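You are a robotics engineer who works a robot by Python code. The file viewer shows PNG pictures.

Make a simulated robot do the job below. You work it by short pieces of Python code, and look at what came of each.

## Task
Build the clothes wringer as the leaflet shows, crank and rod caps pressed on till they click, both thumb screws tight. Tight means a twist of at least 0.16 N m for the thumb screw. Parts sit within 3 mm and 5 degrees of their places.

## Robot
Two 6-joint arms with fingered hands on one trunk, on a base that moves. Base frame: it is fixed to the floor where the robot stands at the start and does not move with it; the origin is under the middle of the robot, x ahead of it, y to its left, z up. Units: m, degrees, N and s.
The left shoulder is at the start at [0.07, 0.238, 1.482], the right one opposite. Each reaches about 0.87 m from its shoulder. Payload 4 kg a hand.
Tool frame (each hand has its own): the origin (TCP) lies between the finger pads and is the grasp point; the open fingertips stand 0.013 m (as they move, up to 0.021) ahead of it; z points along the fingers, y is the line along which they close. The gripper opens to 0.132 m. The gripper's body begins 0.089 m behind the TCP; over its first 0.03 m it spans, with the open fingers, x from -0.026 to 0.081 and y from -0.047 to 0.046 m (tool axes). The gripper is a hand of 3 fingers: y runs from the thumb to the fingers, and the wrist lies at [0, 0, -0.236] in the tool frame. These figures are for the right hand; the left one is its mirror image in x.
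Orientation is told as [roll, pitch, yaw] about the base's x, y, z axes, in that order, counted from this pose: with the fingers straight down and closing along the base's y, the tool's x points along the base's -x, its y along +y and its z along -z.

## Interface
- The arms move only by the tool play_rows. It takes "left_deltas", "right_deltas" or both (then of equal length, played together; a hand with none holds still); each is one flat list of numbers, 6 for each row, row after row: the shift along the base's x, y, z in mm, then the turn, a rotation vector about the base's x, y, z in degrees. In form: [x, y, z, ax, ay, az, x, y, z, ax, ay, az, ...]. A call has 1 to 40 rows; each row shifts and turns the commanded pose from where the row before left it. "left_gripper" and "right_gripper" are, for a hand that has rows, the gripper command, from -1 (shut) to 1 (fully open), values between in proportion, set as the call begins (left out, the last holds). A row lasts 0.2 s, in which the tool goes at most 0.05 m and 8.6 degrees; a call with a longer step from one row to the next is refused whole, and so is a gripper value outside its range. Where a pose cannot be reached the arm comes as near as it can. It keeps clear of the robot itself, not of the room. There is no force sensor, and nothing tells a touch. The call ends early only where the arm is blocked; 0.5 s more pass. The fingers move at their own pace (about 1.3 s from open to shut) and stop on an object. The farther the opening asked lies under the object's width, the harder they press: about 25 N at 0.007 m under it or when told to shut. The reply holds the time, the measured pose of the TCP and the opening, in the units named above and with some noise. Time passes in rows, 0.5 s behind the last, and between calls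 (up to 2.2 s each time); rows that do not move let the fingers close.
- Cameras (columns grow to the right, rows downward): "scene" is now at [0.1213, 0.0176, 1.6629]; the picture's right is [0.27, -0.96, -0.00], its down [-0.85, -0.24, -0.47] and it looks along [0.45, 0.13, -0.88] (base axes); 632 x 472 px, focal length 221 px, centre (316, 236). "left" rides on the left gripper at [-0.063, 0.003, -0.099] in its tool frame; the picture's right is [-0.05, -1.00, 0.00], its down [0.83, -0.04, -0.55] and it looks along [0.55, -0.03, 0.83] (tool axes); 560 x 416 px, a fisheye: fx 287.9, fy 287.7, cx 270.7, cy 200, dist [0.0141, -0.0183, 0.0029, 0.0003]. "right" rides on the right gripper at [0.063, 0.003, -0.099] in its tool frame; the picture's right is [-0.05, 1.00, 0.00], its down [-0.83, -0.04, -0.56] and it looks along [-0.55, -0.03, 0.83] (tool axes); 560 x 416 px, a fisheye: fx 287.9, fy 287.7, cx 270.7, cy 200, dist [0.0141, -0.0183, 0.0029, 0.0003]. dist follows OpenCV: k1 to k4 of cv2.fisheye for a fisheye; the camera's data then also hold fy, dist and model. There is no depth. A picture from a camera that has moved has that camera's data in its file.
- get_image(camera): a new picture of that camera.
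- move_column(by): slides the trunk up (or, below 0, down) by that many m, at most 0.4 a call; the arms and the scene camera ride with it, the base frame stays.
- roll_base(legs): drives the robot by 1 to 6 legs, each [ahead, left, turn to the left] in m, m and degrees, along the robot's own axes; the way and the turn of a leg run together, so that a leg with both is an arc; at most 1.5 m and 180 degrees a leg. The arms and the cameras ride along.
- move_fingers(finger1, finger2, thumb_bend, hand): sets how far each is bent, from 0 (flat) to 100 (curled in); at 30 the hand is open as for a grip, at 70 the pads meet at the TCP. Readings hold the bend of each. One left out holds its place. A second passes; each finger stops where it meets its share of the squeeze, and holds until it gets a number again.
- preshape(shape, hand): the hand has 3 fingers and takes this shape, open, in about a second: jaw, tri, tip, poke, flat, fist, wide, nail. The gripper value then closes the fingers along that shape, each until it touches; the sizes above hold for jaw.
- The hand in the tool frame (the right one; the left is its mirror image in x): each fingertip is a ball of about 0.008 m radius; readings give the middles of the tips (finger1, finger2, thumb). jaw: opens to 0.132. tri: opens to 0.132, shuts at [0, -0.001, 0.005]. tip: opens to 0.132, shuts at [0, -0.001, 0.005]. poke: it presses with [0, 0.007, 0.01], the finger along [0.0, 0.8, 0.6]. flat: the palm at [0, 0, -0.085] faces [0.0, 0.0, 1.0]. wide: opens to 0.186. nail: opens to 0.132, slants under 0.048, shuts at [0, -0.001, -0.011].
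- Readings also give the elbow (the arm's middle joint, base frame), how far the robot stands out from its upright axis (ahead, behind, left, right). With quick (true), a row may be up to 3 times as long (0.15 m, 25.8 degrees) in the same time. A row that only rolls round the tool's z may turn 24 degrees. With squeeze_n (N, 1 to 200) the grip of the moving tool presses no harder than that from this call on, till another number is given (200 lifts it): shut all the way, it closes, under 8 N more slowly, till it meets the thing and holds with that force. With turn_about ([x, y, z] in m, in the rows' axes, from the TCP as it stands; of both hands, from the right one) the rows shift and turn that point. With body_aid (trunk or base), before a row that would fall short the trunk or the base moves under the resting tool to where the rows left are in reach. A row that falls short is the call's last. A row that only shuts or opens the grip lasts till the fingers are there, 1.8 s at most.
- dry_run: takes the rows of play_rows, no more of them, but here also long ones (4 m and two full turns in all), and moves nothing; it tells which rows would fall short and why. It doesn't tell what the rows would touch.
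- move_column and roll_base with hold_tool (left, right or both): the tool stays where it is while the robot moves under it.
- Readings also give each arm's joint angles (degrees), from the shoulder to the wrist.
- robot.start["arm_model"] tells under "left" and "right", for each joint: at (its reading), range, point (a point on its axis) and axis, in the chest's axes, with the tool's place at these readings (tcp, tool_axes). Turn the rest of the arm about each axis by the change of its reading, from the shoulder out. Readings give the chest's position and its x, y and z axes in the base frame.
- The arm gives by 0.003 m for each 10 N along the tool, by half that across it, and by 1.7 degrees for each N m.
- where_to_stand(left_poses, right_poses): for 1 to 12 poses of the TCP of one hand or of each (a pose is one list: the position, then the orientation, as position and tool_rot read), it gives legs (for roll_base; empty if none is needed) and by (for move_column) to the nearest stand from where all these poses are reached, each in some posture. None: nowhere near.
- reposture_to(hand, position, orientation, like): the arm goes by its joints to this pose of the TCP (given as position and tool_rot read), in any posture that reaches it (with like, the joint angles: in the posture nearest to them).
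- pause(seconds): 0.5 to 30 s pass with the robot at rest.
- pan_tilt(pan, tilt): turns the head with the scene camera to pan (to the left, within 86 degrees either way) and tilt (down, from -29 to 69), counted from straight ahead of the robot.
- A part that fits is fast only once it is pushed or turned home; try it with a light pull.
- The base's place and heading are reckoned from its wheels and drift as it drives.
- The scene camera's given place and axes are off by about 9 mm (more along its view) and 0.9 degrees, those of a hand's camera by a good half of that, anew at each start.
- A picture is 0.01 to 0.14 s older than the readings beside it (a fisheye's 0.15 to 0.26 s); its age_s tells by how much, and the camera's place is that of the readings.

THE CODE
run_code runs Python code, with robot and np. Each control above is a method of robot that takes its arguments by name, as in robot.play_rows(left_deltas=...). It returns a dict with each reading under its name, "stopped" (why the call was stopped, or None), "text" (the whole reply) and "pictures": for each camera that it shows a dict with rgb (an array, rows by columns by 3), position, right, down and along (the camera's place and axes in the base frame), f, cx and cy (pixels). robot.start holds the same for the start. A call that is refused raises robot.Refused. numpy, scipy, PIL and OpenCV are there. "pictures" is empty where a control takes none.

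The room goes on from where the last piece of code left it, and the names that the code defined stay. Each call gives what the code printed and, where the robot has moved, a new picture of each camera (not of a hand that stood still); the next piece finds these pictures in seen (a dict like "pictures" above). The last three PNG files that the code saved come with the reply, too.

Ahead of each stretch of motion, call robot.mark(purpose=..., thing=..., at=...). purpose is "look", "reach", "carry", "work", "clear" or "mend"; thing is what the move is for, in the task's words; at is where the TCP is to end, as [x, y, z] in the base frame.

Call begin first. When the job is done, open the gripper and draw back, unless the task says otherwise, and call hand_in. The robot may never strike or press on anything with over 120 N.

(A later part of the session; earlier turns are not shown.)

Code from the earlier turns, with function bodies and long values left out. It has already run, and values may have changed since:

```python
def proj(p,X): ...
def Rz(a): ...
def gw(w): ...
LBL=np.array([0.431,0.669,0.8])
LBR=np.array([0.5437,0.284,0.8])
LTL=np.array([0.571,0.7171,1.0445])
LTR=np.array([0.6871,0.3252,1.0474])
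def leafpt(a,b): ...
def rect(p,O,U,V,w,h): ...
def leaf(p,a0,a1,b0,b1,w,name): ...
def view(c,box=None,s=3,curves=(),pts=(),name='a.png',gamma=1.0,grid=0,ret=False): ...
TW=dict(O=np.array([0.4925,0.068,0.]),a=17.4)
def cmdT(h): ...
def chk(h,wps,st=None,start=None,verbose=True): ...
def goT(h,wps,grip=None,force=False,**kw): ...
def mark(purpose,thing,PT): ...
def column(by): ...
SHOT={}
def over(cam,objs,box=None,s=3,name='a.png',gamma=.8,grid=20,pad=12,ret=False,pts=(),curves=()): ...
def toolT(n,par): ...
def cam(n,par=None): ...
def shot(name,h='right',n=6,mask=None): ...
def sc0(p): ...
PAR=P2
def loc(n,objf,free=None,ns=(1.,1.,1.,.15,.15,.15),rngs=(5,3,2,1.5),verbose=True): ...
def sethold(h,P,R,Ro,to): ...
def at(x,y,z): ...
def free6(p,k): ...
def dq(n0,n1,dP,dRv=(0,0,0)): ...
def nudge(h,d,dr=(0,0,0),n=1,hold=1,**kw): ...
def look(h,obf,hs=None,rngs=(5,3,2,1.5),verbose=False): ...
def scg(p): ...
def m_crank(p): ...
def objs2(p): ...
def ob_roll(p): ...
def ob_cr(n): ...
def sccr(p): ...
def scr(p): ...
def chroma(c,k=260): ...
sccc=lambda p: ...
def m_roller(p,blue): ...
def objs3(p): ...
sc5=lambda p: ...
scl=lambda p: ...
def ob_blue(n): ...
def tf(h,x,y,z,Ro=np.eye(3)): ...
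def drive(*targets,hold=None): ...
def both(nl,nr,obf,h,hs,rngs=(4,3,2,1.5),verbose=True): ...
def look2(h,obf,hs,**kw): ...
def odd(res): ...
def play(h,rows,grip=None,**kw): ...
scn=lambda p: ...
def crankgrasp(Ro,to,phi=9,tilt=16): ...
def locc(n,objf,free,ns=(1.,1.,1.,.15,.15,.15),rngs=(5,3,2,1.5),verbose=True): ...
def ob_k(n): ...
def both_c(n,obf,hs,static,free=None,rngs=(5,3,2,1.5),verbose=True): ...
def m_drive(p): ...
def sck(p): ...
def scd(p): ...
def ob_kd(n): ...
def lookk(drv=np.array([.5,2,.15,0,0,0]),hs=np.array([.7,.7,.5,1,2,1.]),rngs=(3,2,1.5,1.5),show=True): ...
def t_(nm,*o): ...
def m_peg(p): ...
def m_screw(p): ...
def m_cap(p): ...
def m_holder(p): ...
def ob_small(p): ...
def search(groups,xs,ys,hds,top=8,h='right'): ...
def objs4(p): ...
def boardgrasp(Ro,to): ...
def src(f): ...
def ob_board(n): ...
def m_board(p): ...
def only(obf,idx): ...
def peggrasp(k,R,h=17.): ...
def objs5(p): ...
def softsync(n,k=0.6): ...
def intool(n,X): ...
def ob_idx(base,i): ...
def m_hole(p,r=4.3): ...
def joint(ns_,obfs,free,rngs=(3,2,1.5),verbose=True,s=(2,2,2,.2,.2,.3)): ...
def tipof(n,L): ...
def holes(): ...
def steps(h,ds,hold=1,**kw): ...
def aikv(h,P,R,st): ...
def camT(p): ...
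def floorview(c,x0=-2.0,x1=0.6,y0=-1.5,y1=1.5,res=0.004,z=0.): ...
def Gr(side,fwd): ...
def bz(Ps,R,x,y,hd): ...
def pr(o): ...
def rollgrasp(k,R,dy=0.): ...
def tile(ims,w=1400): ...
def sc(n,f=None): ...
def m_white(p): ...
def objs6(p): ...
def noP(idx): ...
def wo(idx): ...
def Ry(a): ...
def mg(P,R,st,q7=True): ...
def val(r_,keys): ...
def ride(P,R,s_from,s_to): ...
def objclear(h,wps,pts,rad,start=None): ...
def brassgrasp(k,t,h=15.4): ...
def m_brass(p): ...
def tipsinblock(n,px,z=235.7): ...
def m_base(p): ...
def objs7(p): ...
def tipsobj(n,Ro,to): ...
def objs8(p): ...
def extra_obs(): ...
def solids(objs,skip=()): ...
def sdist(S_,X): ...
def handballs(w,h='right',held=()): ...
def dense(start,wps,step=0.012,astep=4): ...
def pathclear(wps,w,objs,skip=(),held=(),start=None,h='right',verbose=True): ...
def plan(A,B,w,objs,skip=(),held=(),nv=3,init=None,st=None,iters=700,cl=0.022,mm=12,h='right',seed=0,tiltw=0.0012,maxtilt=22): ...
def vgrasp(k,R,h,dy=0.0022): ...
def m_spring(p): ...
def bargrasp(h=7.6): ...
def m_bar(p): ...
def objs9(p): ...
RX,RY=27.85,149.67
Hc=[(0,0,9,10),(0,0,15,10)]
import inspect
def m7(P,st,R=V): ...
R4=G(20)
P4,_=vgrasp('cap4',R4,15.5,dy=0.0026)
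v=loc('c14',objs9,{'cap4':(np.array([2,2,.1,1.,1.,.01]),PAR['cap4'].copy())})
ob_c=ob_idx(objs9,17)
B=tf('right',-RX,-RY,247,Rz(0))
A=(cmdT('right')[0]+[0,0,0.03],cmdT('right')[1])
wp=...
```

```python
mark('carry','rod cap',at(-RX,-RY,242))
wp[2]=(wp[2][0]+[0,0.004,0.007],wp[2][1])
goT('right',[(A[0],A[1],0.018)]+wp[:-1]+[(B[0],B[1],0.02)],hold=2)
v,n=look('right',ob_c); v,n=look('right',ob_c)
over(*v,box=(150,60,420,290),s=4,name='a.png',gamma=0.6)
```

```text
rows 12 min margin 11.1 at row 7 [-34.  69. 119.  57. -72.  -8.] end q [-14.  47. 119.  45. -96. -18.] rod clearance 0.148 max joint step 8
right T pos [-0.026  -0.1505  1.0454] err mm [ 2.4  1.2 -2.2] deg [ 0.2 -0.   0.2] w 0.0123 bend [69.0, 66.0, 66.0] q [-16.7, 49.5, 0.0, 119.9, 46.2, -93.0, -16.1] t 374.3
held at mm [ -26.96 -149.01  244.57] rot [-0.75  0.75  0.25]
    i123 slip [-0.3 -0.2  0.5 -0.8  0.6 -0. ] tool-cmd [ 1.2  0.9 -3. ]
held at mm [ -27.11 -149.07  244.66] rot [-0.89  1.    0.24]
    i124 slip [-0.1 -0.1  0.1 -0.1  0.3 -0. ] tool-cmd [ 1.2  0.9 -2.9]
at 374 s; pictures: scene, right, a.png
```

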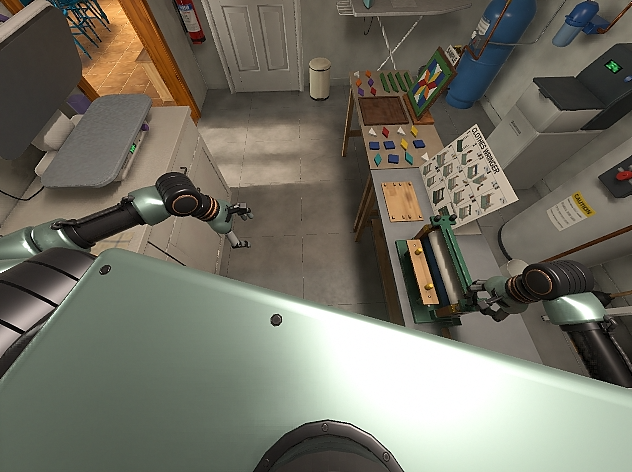

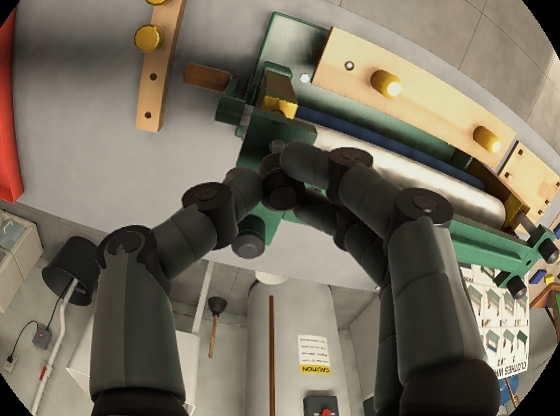

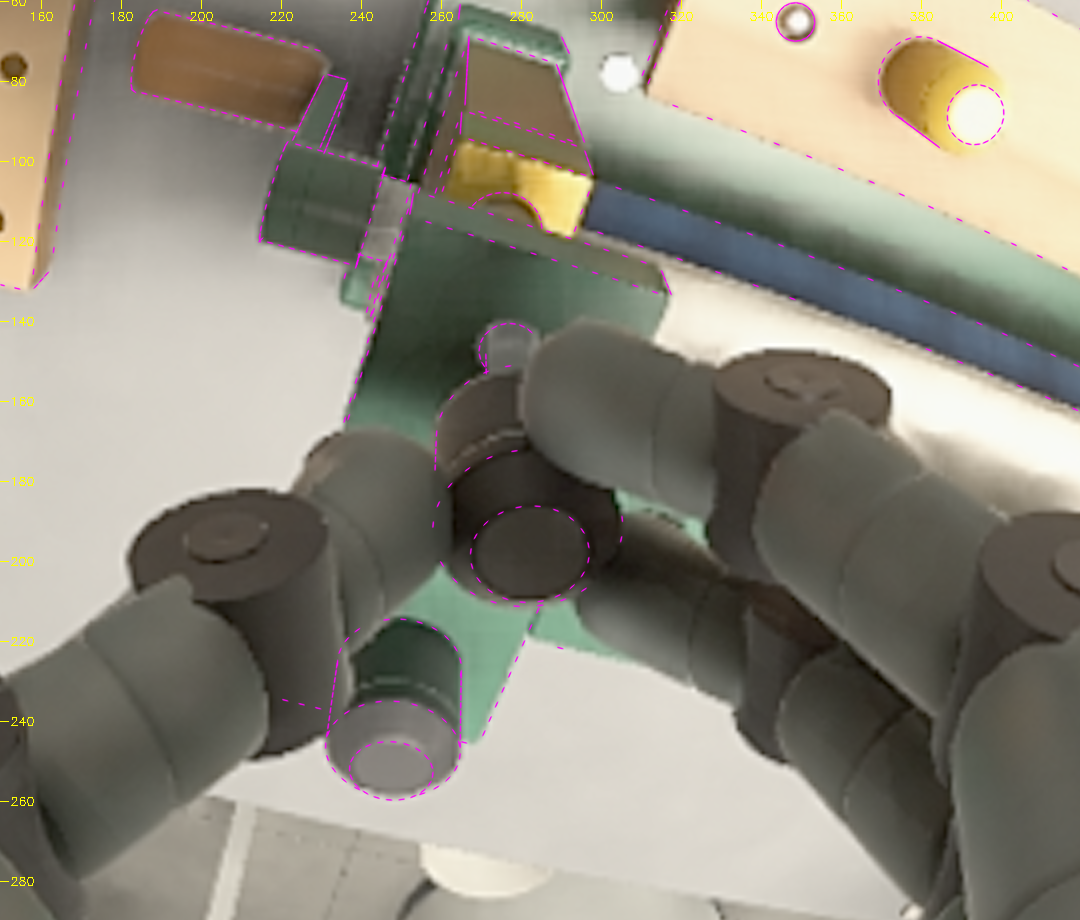

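```python
loc(n,ob_c(n),{'cap3':(np.array([.2,.2,3,.3,.3,.01]),PAR['cap3'].copy())}); 
steps('right',[(-0.4,-0.4,-3.5),(0,0,-3.5)],hold=2)
v,n=look('right',ob_c); v,n=look('right',ob_c)
over(*v,box=(200,100,360,290),s=5,name='a.png',gamma=0.6)
```

```text
edges n:median px ['1286:0.32']
   n_i124 [-1.82 -0.47 -0.67 -0.11  0.09  0.03] +- [0.13 0.08 0.12 0.02 0.05 0.02]
   cap3 [  27.86 -149.71  222.64    0.01    0.05    0.  ] +- [0.19 0.12 0.3  0.27 0.28 0.01]
right T pos [-0.0281 -0.1502  1.0389] err mm [ 0.7  2.  -1.7] deg [ 0.2 -0.   0.2] w 0.0123 bend [69.0, 66.0, 66.0] q [-16.9, 48.0, 0.0, 119.3, 44.8, -92.9, -17.1] t 375.5
held at mm [ -28.48 -149.38  237.53] rot [-1.15  0.72  0.17]
    i125 slip [ 0.  -0.1  0.1 -0.3 -0.1  0. ] tool-cmd [ 0.2  1.1 -3.2]
held at mm [ -28.22 -149.67  237.43] rot [-2.04  0.16  0.18]
    i126 slip [ 0.3 -0.3 -0.1 -0.9 -0.6  0. ] tool-cmd [ 0.2  1.1 -3.1]
at 376 s; pictures: scene, right, a.png
```

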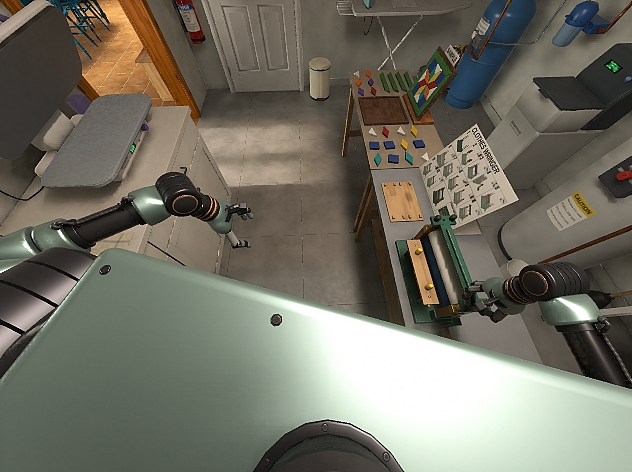

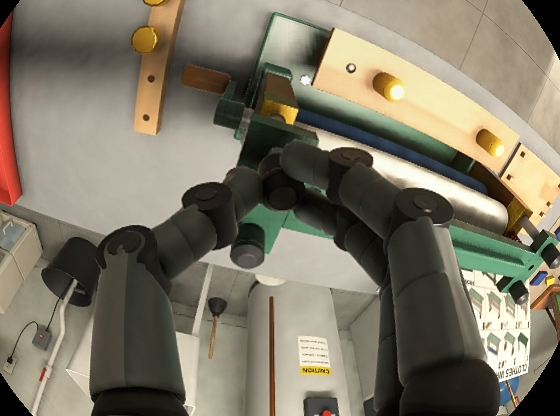

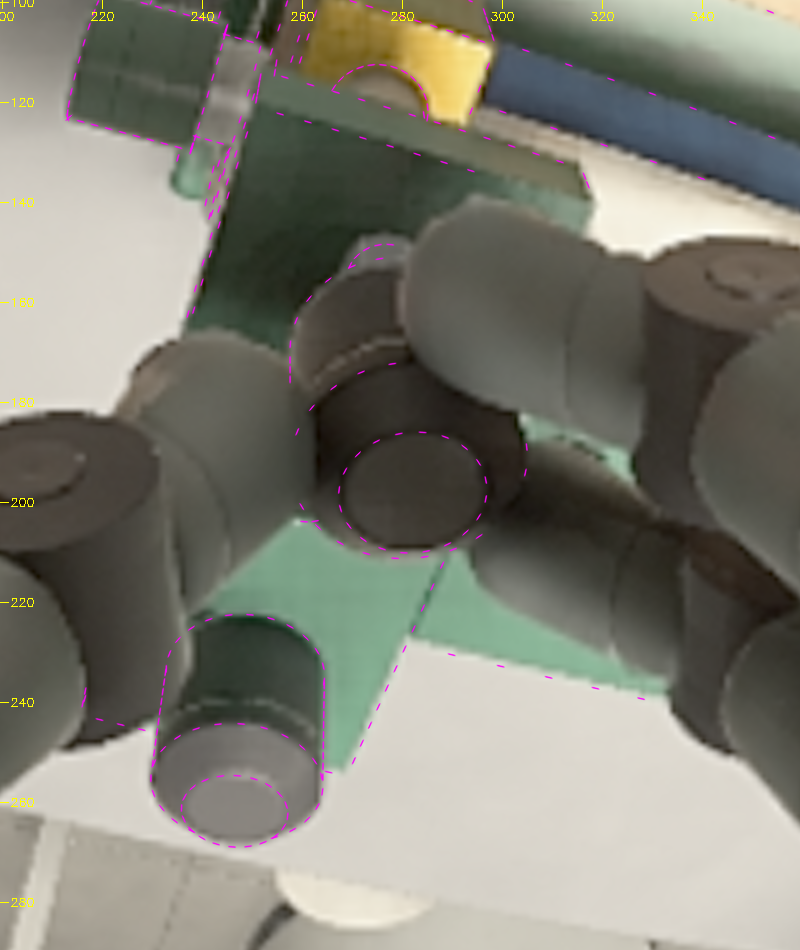

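```python
steps('right',[(0.3,0,-2.7),(0,0,-2.7),(0,0,-2.6)],hold=1)
v,n=look('right',ob_c); v,n=look('right',ob_c)
over(*v,box=(200,100,360,290),s=5,name='a.png',gamma=0.6)
```

```text
right T pos [-0.0277 -0.1498  1.0309] err mm [ 0.8  2.3 -1.7] deg [ 0.2 -0.   0.2] w 0.0124 bend [69.0, 67.0, 66.0] q [-16.9, 46.5, 0.0, 118.3, 43.5, -92.6, -18.3] t 376.4
held at mm [ -28.03 -150.05  231.8 ] rot [-1.68  1.11  0.21]
    i127 slip [-0.2  0.1 -0.   0.4  0.9 -0. ] tool-cmd [ 0.3  0.6 -0.7]
held at mm [ -28.19 -150.02  231.83] rot [-1.53  1.54  0.2 ]
    i128 slip [-0.2  0.   0.   0.2  0.4 -0. ] tool-cmd [ 0.3  0.6 -0.7]
at 376 s; pictures: scene, right, a.png
```

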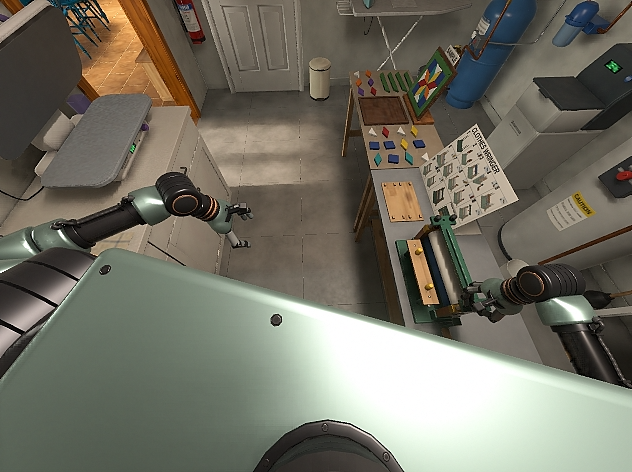

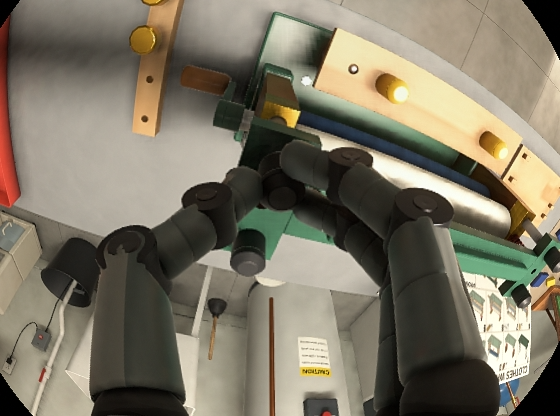

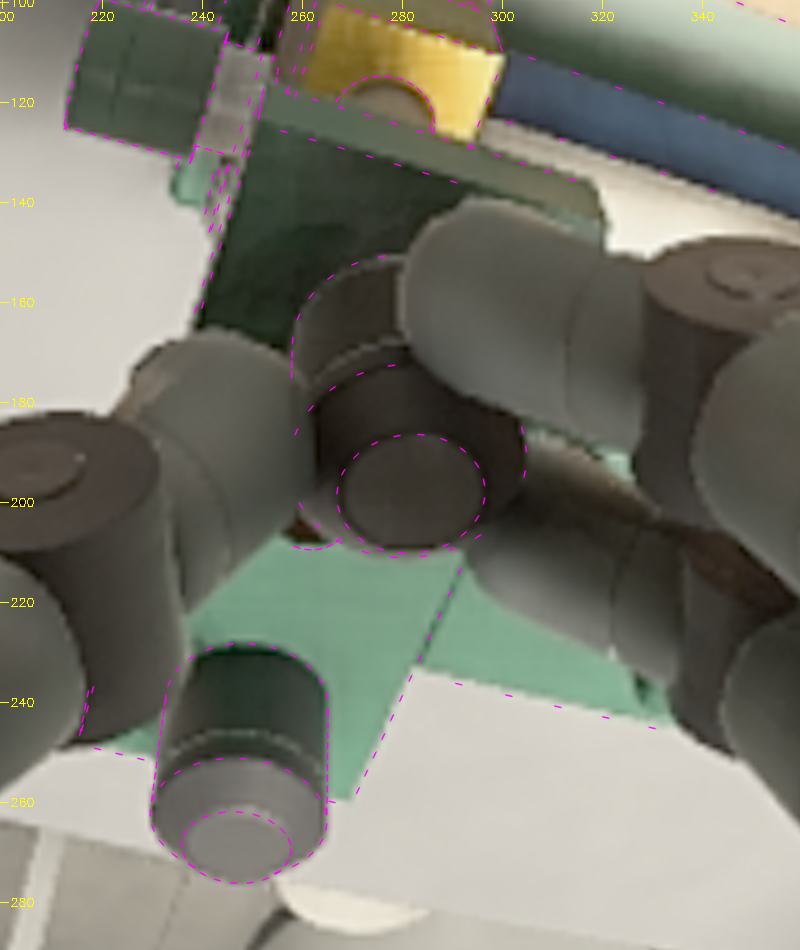

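```python
mark('work','rod cap',at(-RX,-RY,241))
steps('right',[(0.1,0.1,-2.5),(0,0,-3),(0,0,-3.5),(0,0,-3.5),(0,0,-3.5)],hold=2,squeeze_n=25,grip=-1)
v,n=look('right',ob_c); v,n=look('right',ob_c)
over(*v,box=(200,100,360,300),s=5,name='a.png',gamma=0.6)
```

```text
right T pos [-0.0289 -0.1501  1.021 ] err mm [-0.6  1.9  4.4] deg [ 0.5 -0.2  0.3] w 0.0132 bend [71.0, 68.0, 66.0] q [-16.7, 44.3, 0.0, 116.9, 41.3, -92.3, -20.1] t 377.9
held at mm [ -28.25 -149.85  222.49] rot [-1.2   1.91  0.28]
    i129 slip [ 0.6  0.5  1.2  0.1  0.7 -0. ] tool-cmd [-0.6  0.1  4.7]
held at mm [ -28.41 -149.93  222.64] rot [-1.21  2.12  0.27]
    i130 slip [-0.2 -0.1  0.2 -0.   0.2 -0. ] tool-cmd [-0.6  0.1  4.7]
at 378 s; pictures: scene, right, a.png
```

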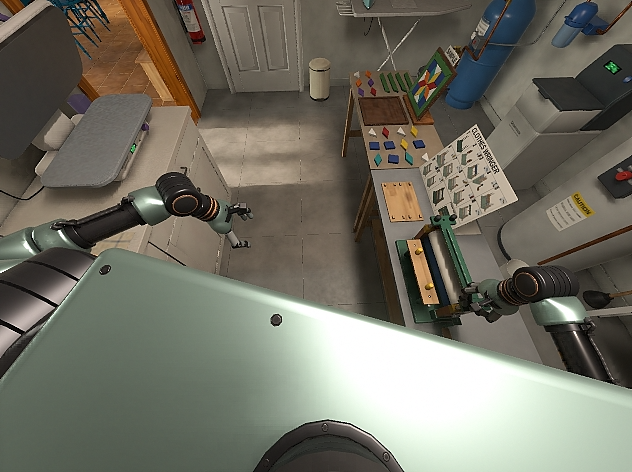

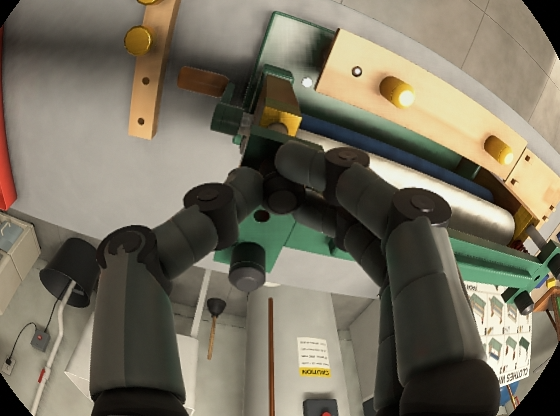

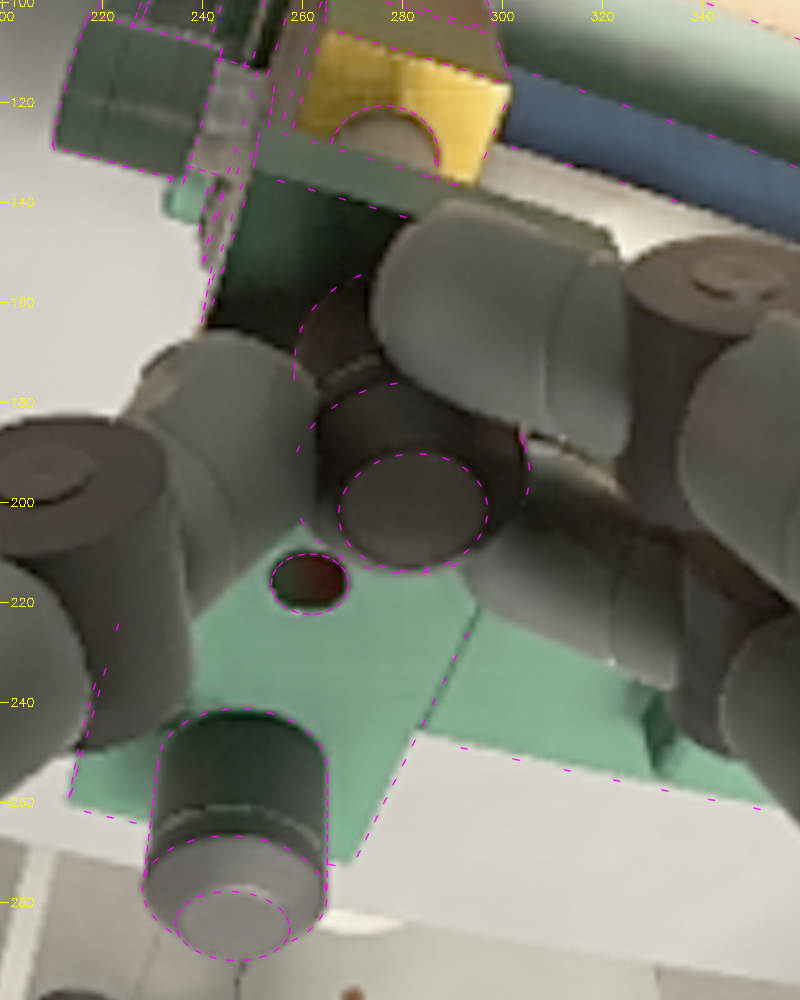

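```python
steps('right',[(0,0,4),(0,0,4),(0,0,2.5)],hold=2)
v,n=look('right',ob_c); v,n=look('right',ob_c)
over(*v,box=(200,100,360,300),s=5,name='a.png',gamma=0.6)
```

```text
right T pos [-0.0268 -0.15    1.0236] err mm [ 1.6  2.  -3.5] deg [0.1 0.2 0.2] w 0.0128 bend [70.0, 67.0, 66.0] q [-17.0, 45.4, 0.0, 117.4, 42.6, -92.2, -19.2] t 379.0
held at mm [ -29.09 -149.96  223.69] rot [-1.    2.16  0.09]
    i131 slip [-0.8  0.2 -0.8  0.5 -0.4 -0. ] tool-cmd [-0.3 -0.  -3.9]
held at mm [ -29.01 -149.93  223.55] rot [-0.85  2.13  0.1 ]
    i132 slip [ 0.1  0.  -0.1  0.1 -0.  -0. ] tool-cmd [-0.3 -0.  -3.9]
at 379 s; pictures: scene, a.png
```

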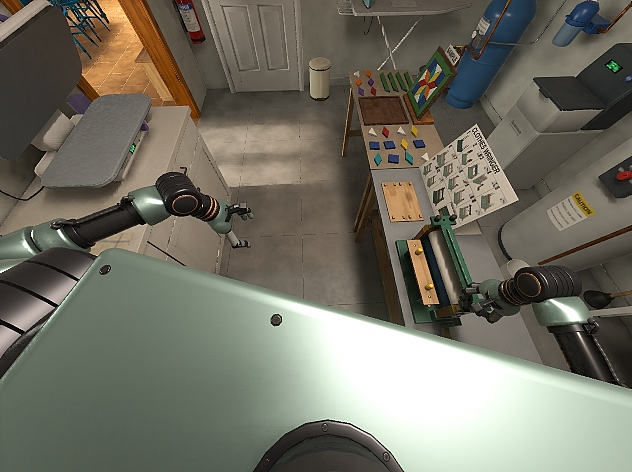

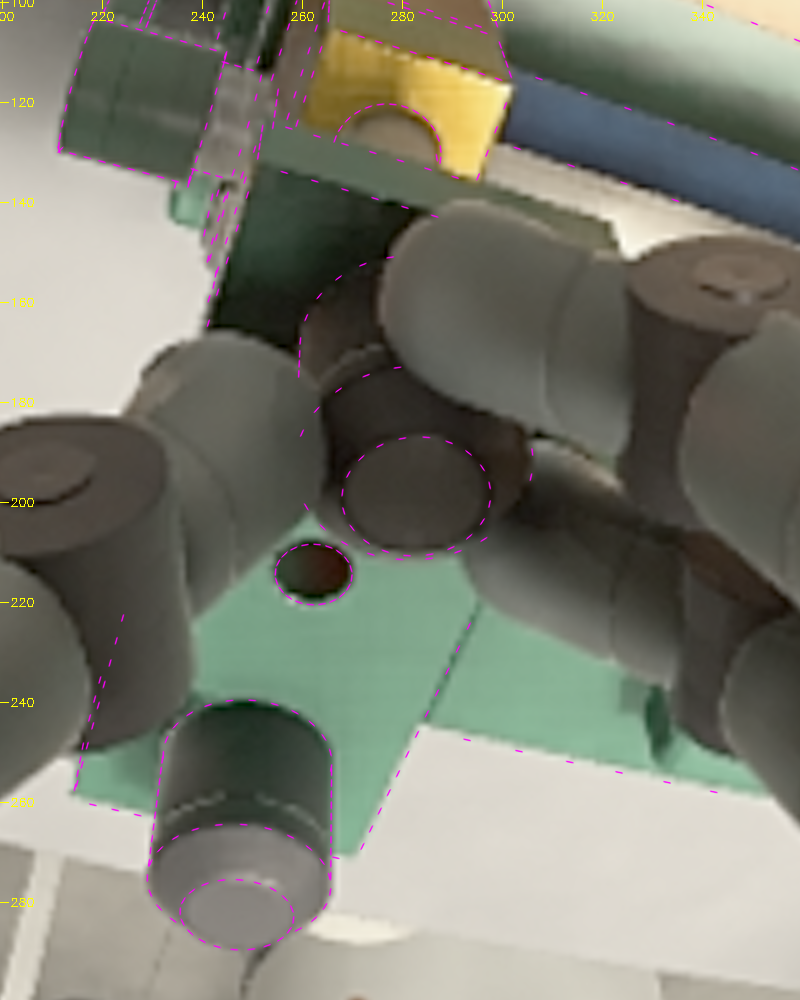

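```python
PAR['cap4']=np.array([-RX,-RY,222.8,0,0,0]); PAR['cap3']=np.array([RX,-RY,222.8,0,0,0])
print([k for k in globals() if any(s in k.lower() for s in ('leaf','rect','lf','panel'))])
print(list(SHOT.keys()))
import os; print(sorted(os.listdir('.'))[:80])
```

```text
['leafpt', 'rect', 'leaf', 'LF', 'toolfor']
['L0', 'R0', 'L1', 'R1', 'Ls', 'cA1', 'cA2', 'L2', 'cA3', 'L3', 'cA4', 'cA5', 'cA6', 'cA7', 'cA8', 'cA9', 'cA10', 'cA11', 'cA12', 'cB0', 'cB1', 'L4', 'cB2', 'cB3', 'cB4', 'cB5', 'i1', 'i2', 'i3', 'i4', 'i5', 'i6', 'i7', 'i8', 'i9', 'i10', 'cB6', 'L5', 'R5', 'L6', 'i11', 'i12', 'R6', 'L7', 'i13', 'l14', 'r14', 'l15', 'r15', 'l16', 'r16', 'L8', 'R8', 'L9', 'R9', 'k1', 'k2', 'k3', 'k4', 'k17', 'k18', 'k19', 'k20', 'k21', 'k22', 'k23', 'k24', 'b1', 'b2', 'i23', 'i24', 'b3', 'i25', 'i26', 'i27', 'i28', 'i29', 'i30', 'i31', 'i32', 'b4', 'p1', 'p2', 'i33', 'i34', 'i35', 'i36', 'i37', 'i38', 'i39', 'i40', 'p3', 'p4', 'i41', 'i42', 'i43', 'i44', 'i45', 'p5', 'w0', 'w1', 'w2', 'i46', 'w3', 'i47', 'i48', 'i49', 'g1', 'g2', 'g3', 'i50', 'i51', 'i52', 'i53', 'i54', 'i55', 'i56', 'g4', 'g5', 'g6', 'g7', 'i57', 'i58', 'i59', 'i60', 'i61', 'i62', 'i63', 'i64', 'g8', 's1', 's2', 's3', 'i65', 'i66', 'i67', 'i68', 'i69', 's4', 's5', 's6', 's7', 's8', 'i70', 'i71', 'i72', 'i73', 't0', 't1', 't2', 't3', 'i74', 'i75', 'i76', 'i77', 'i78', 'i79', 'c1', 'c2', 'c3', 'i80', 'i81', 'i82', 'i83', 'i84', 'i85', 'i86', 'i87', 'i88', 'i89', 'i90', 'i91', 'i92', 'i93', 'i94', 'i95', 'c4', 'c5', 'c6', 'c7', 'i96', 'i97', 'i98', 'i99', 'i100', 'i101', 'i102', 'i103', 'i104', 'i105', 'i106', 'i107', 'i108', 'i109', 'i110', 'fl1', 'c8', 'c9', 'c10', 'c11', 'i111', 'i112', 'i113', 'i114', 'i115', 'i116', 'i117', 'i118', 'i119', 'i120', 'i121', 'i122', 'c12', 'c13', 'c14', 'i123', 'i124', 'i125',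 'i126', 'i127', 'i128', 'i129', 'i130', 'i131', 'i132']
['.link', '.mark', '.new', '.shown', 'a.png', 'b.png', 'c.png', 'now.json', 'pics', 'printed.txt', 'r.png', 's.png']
at 379 s; pictures: none, as the robot has not moved
```

```python
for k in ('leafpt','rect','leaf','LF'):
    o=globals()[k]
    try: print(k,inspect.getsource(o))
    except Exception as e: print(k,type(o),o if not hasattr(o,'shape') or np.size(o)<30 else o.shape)
```

```text
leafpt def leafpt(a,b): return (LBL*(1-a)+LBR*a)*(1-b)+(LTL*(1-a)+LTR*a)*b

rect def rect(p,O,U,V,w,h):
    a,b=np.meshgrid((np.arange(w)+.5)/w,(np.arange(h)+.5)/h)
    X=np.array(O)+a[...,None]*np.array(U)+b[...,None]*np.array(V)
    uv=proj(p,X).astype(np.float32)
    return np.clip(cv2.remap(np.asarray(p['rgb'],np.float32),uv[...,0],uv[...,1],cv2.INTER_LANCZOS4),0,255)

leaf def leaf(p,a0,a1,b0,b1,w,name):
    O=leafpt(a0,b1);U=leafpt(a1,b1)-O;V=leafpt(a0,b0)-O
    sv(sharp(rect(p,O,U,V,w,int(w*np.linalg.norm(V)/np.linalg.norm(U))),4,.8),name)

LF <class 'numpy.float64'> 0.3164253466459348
at 379 s; pictures: none, as the robot has not moved
```

```python
print(LBL,LBR,LTL,LTR)
leaf(cam('i109',PAR),-0.02,1.02,-0.02,1.02,1000,'a.png')
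leaf(cam('i94',PAR),-0.02,1.02,-0.02,1.02,1000,'b.png')
leaf(cam('i96',PAR),-0.02,1.02,-0.02,0.7,1000,'c.png')
```

```text
[0.431 0.669 0.8  ] [0.5437 0.284  0.8   ] [0.571  0.7171 1.0445] [0.6871 0.3252 1.0474]
Traceback (most recent call last):
  File "code283", line 2, in <module>
    leaf(cam('i109',PAR),-0.02,1.02,-0.02,1.02,1000,'a.png')
    ~~~~^^^^^^^^^^^^^^^^^^^^^^^^^^^^^^^^^^^^^^^^^^^^^^^^^^^^
  File "code9", line 20, in leaf
    sv(sharp(rect(p,O,U,V,w,int(w*np.linalg.norm(V)/np.linalg.norm(U))),4,.8),name)
    ~~^^^^^^^^^^^^^^^^^^^^^^^^^^^^^^^^^^^^^^^^^^^^^^^^^^^^^^^^^^^^^^^^^^^^^^^^^^^^^
TypeError: 'dict' object is not callable
at 379 s; pictures: none, as the robot has not moved
```

```python
from PIL import Image
def w2t_(P): return Rz(-TW['a'])@(np.array(P)-TW['O'])
def leafT(n,a0,a1,b0,b1,w,name):
    O=w2t_(leafpt(a0,b1));U=w2t_(leafpt(a1,b1))-O;V_=w2t_(leafpt(a0,b0))-O
    im=rect(cam(n,PAR),O,U,V_,w,int(w*np.linalg.norm(V_)/np.linalg.norm(U))); Image.fromarray(im.astype(np.uint8)).save(name)
print([np.round(w2t_(p_),3) for p_ in (LBL,LBR,LTL,LTR)])
leafT('i109',-0.05,1.05,-0.05,1.05,1000,'a.png')
leafT('i94',-0.05,1.05,-0.05,1.05,1000,'b.png')
leafT('i96',-0.05,1.05,-0.05,0.7,1000,'c.png')
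```

```text
[array([0.116, 0.599, 0.8  ]), array([0.115, 0.198, 0.8  ]), array([0.264, 0.606, 1.044]), array([0.264, 0.197, 1.047])]
at 379 s; pictures: a.png, b.png, c.png
```

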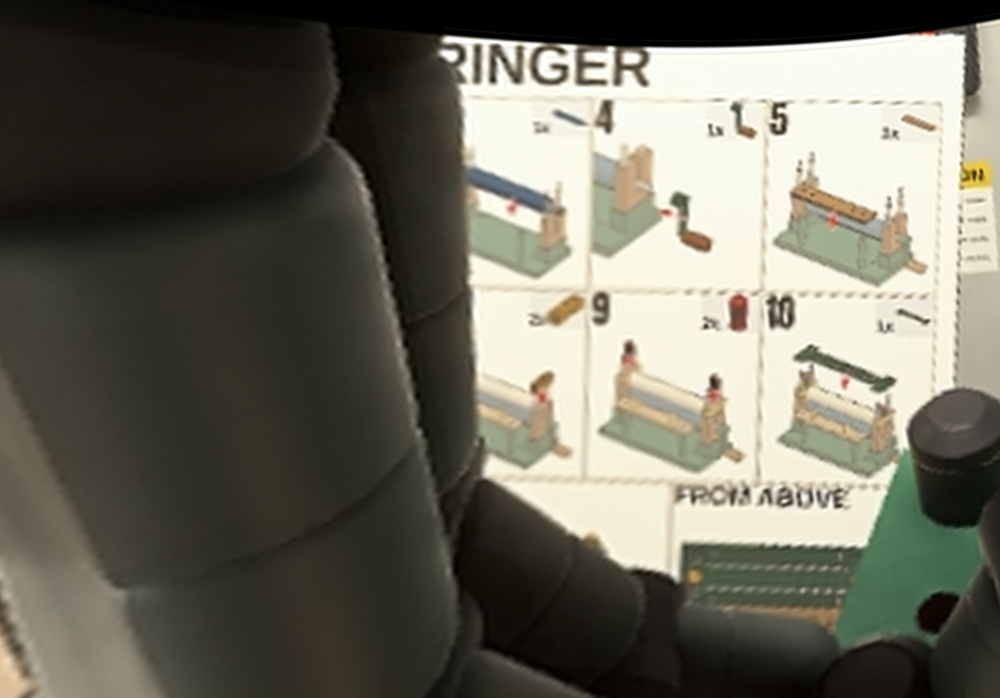

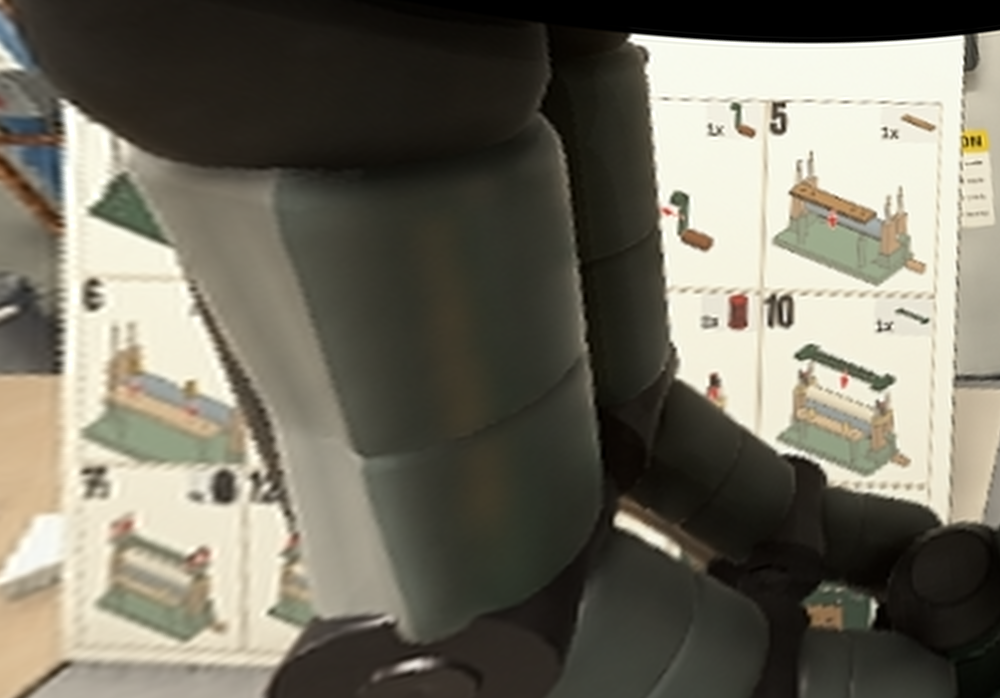

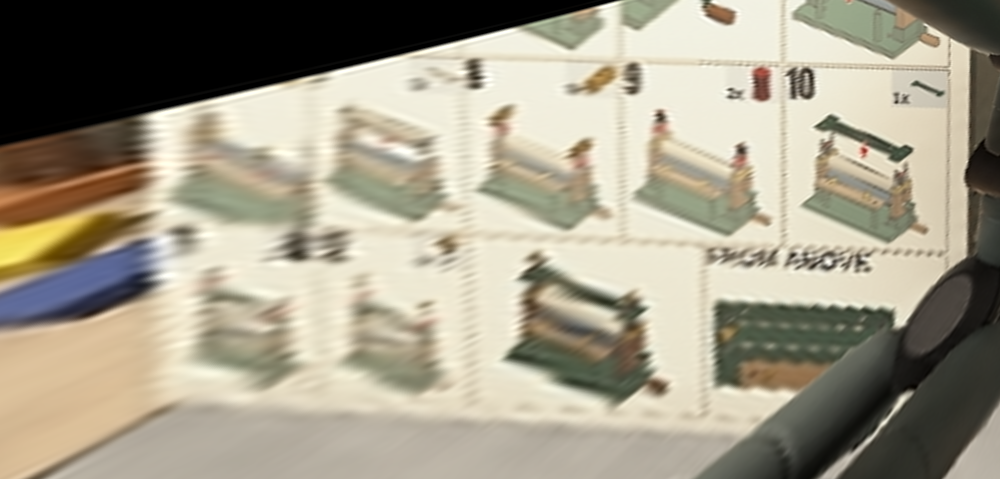

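```python
cs=[w2t_(leafpt(a,b)) for a,b in((0.2,0),(0.72,0),(0.72,0.3),(0.2,0.3))]; out=[]
for n_ in SHOT:
    try:
        c=cam(n_,PAR); uv=proj(c,np.array(cs))
        if np.all((uv[:,0]>0)&(uv[:,0]<560)&(uv[:,1]>0)&(uv[:,1]<416)):
            ar=0.5*abs(np.cross(uv[2]-uv[0],uv[3]-uv[1])); 
            O=cs[3];U=cs[2]-O;V_=cs[0]-O; im=rect(c,O,U,V_,120,50); out.append((ar*(im.mean(2)>170).mean()**2,n_))
    except Exception as e: pass
out.sort(reverse=True); print([(int(a),n_) for a,n_ in out[:12]])
ims=[rect(cam(n_,PAR),cs[3],cs[2]-cs[3],cs[0]-cs[3],800,330) for a,n_ in out[:6]]
Image.fromarray(np.vstack([np.hstack(ims[i:i+2]) for i in (0,2,4)]).astype(np.uint8)).save('a.png')
```

```text
[(3692, 'L6'), (3670, 'i9'), (3653, 'i8'), (3112, 'i5'), (3083, 'i3'), (3075, 'i7'), (3054, 'i6'), (3047, 'i4'), (3035, 'i2'), (2875, 'i1'), (2835, 'i11'), (2734, 'L3')]
at 379 s; pictures: a.png
```

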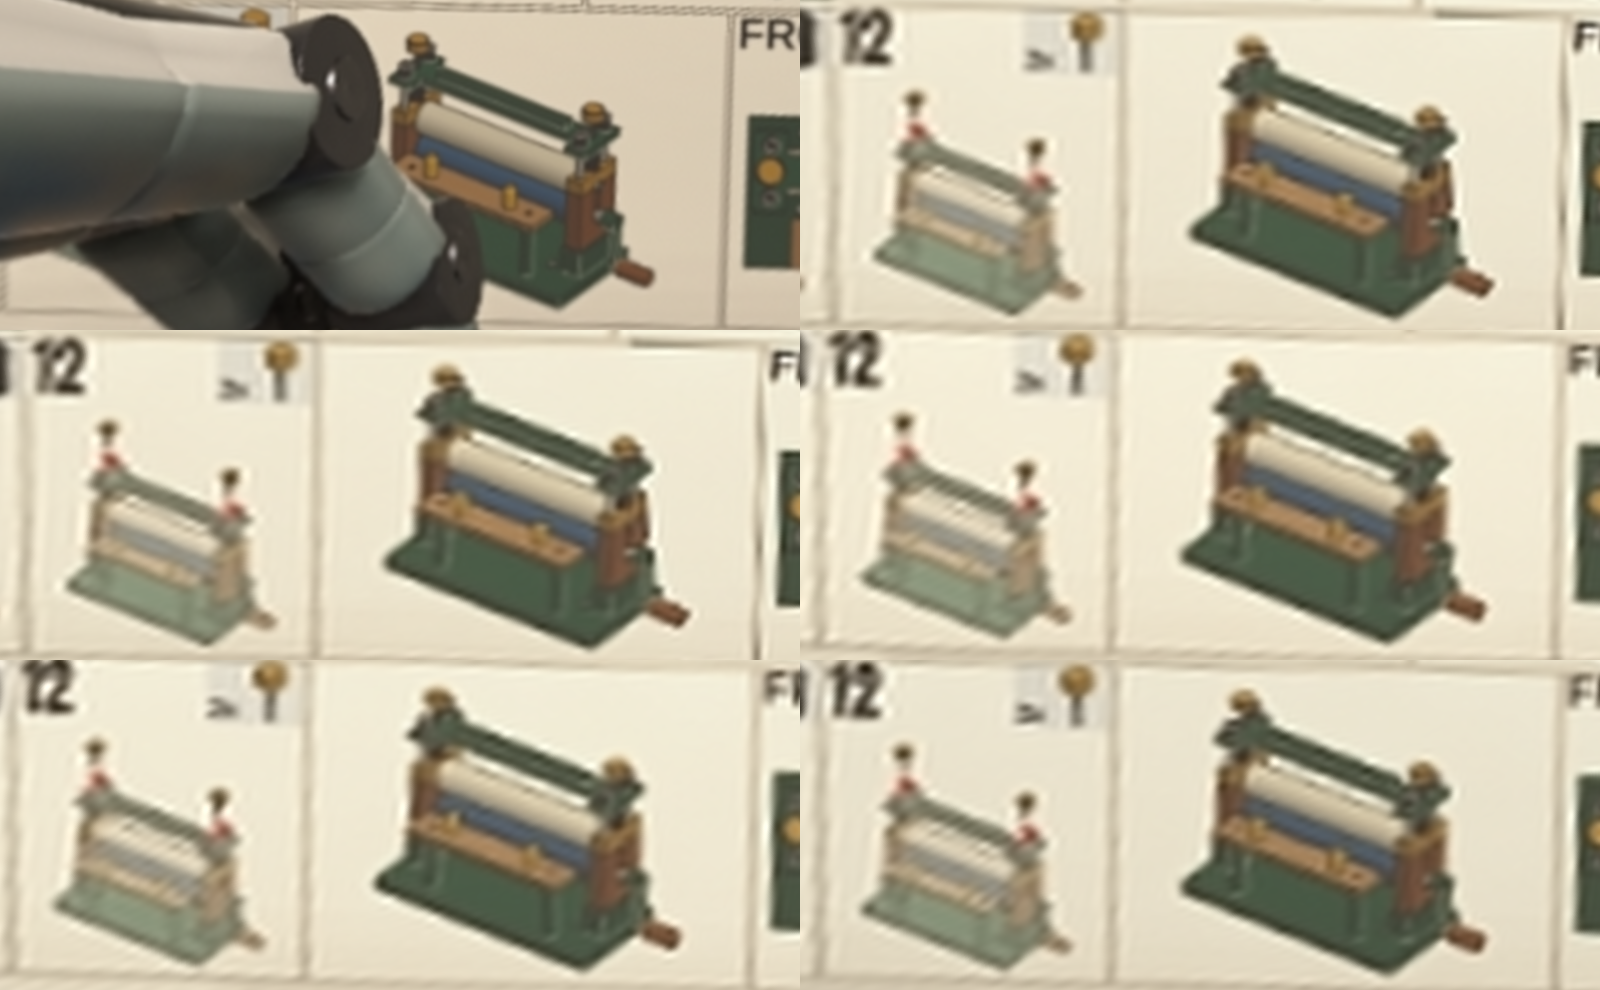

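```python
leafT('L6',0.43,0.68,0.0,0.31,1200,'a.png')
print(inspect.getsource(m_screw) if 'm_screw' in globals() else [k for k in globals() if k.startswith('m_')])
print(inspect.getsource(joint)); print(PAR['crankp'],PAR['screw'],PAR['scr1'],PAR['scr2'])
view(cam('c13',PAR),box=(455,55,560,185),s=8,name='b.png',gamma=0.7,grid=10)
```

```text
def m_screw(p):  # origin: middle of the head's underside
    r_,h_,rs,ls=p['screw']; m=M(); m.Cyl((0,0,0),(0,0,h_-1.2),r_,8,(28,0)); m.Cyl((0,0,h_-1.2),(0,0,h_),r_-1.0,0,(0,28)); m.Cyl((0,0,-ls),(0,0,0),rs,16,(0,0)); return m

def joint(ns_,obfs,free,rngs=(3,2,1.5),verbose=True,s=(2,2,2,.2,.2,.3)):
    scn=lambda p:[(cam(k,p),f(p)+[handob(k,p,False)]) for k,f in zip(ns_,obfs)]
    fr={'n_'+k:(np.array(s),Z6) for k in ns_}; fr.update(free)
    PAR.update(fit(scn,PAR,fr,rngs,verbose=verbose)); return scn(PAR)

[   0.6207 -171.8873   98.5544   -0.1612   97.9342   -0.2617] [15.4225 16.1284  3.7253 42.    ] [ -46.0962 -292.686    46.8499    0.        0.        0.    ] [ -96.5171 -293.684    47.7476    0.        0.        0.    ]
at 379 s; pictures: a.png, b.png
```

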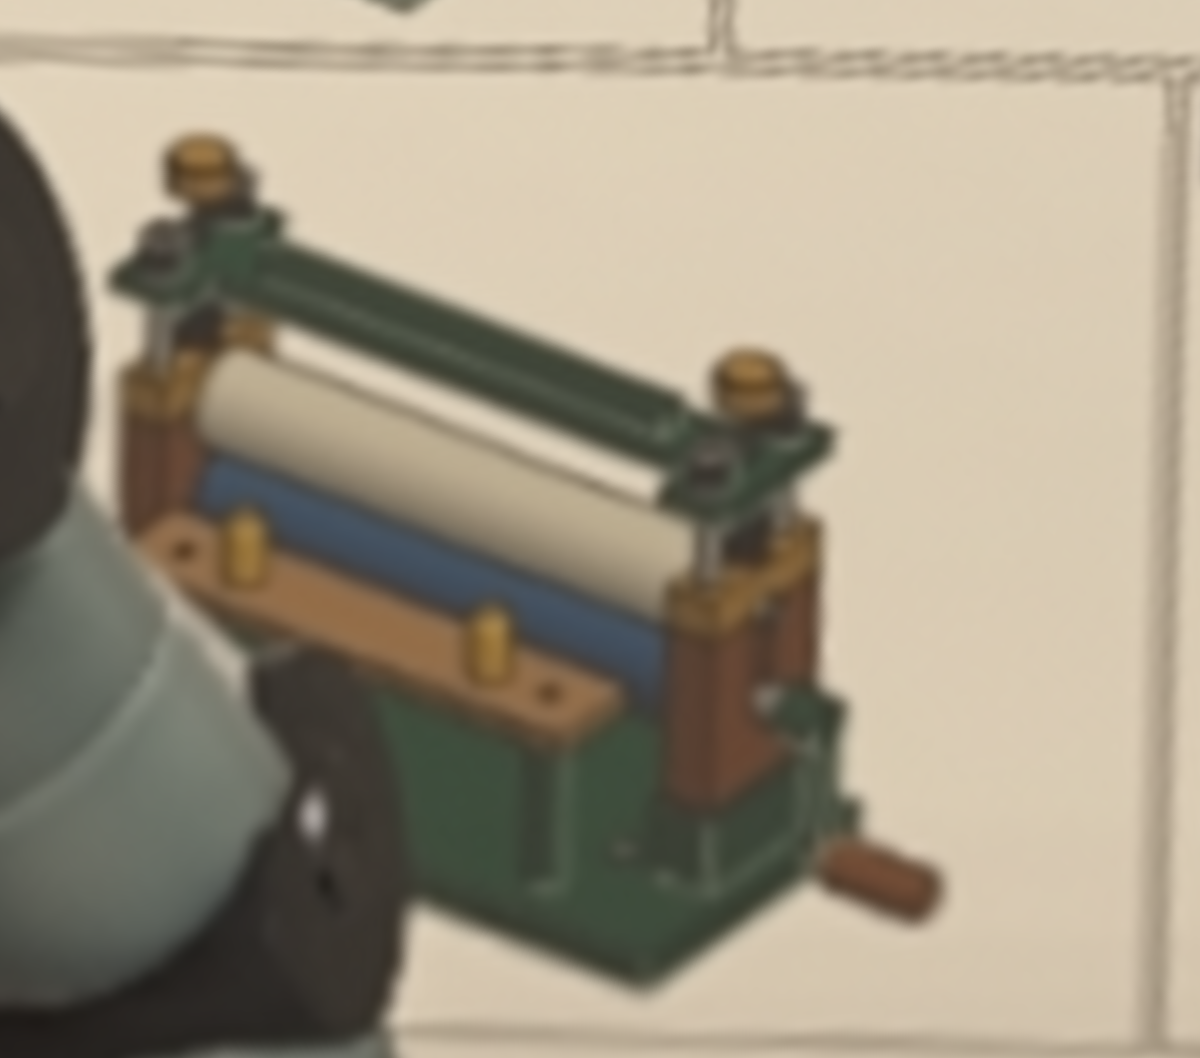

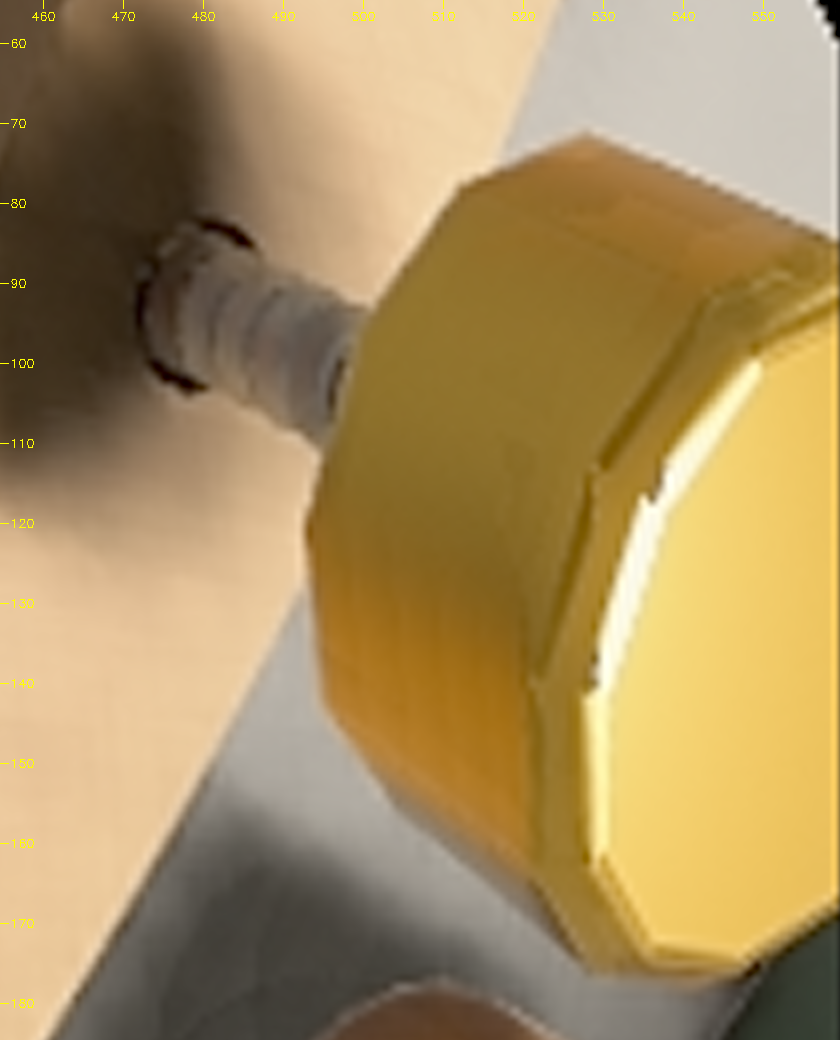

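```python
print(PAR['crank'] if 'crank' in PAR else '')
def objs_old(p):
    q=dict(p); q['cap4']=np.array([25.5,-352.9,0,0,0,0]); return objs9(q)
fr={'crankp':(np.array([.3,.5,.3,.3,5,.3]),PAR['crankp'].copy()),'scr1':(np.array([2,2,1,3,3,.01]),PAR['scr1'].copy()),'scr2':(np.array([2,2,1,3,3,.01]),PAR['scr2'].copy()),'screw':(np.array([.5,.5,.5,.01]),PAR['screw'].copy())}
v=joint(['c12','c13','i131'],[objs_old,objs_old,objs9],fr)
over(*v[0],box=(400,0,560,240),s=5,name='a.png'); over(*v[2],box=(100,0,260,160),s=6,name='b.png')
```

```text
[12.1448 23.7233  7.0542  6.8021 69.4354 68.8253 12.2774 52.8999]
edges n:median px ['269:0.27', '218:0.34', '1239:0.34']
   n_c12 [-2.47 -1.14 -0.44 -0.11  0.02  0.02] +- [0.14 0.09 0.21 0.09 0.11 0.06]
   n_c13 [-1.29 -2.06 -0.61 -0.07  0.02  0.18] +- [0.12 0.09 0.19 0.09 0.11 0.07]
   n_i131 [-1.68 -1.78 -0.32 -0.05 -0.01 -0.03] +- [0.1  0.05 0.09 0.02 0.04 0.02]
   crankp [   0.88 -171.98   98.65   -0.27   98.44   -0.12] +- [0.15 0.13 0.18 0.18 0.2  0.21]
   scr1 [ -45.05 -293.13   47.79   -1.18   -0.63   -0.  ] +- [0.11 0.2  0.23 0.42 0.21 0.01]
   scr2 [ -96.37 -293.28   47.83    0.58    0.41    0.  ] +- [0.32 0.58 0.6  2.63 1.69 0.01]
   screw [15.22 16.01  3.72 42.  ] +- [0.05 0.17 0.1  0.01]
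at 379 s; pictures: a.png, b.png
```

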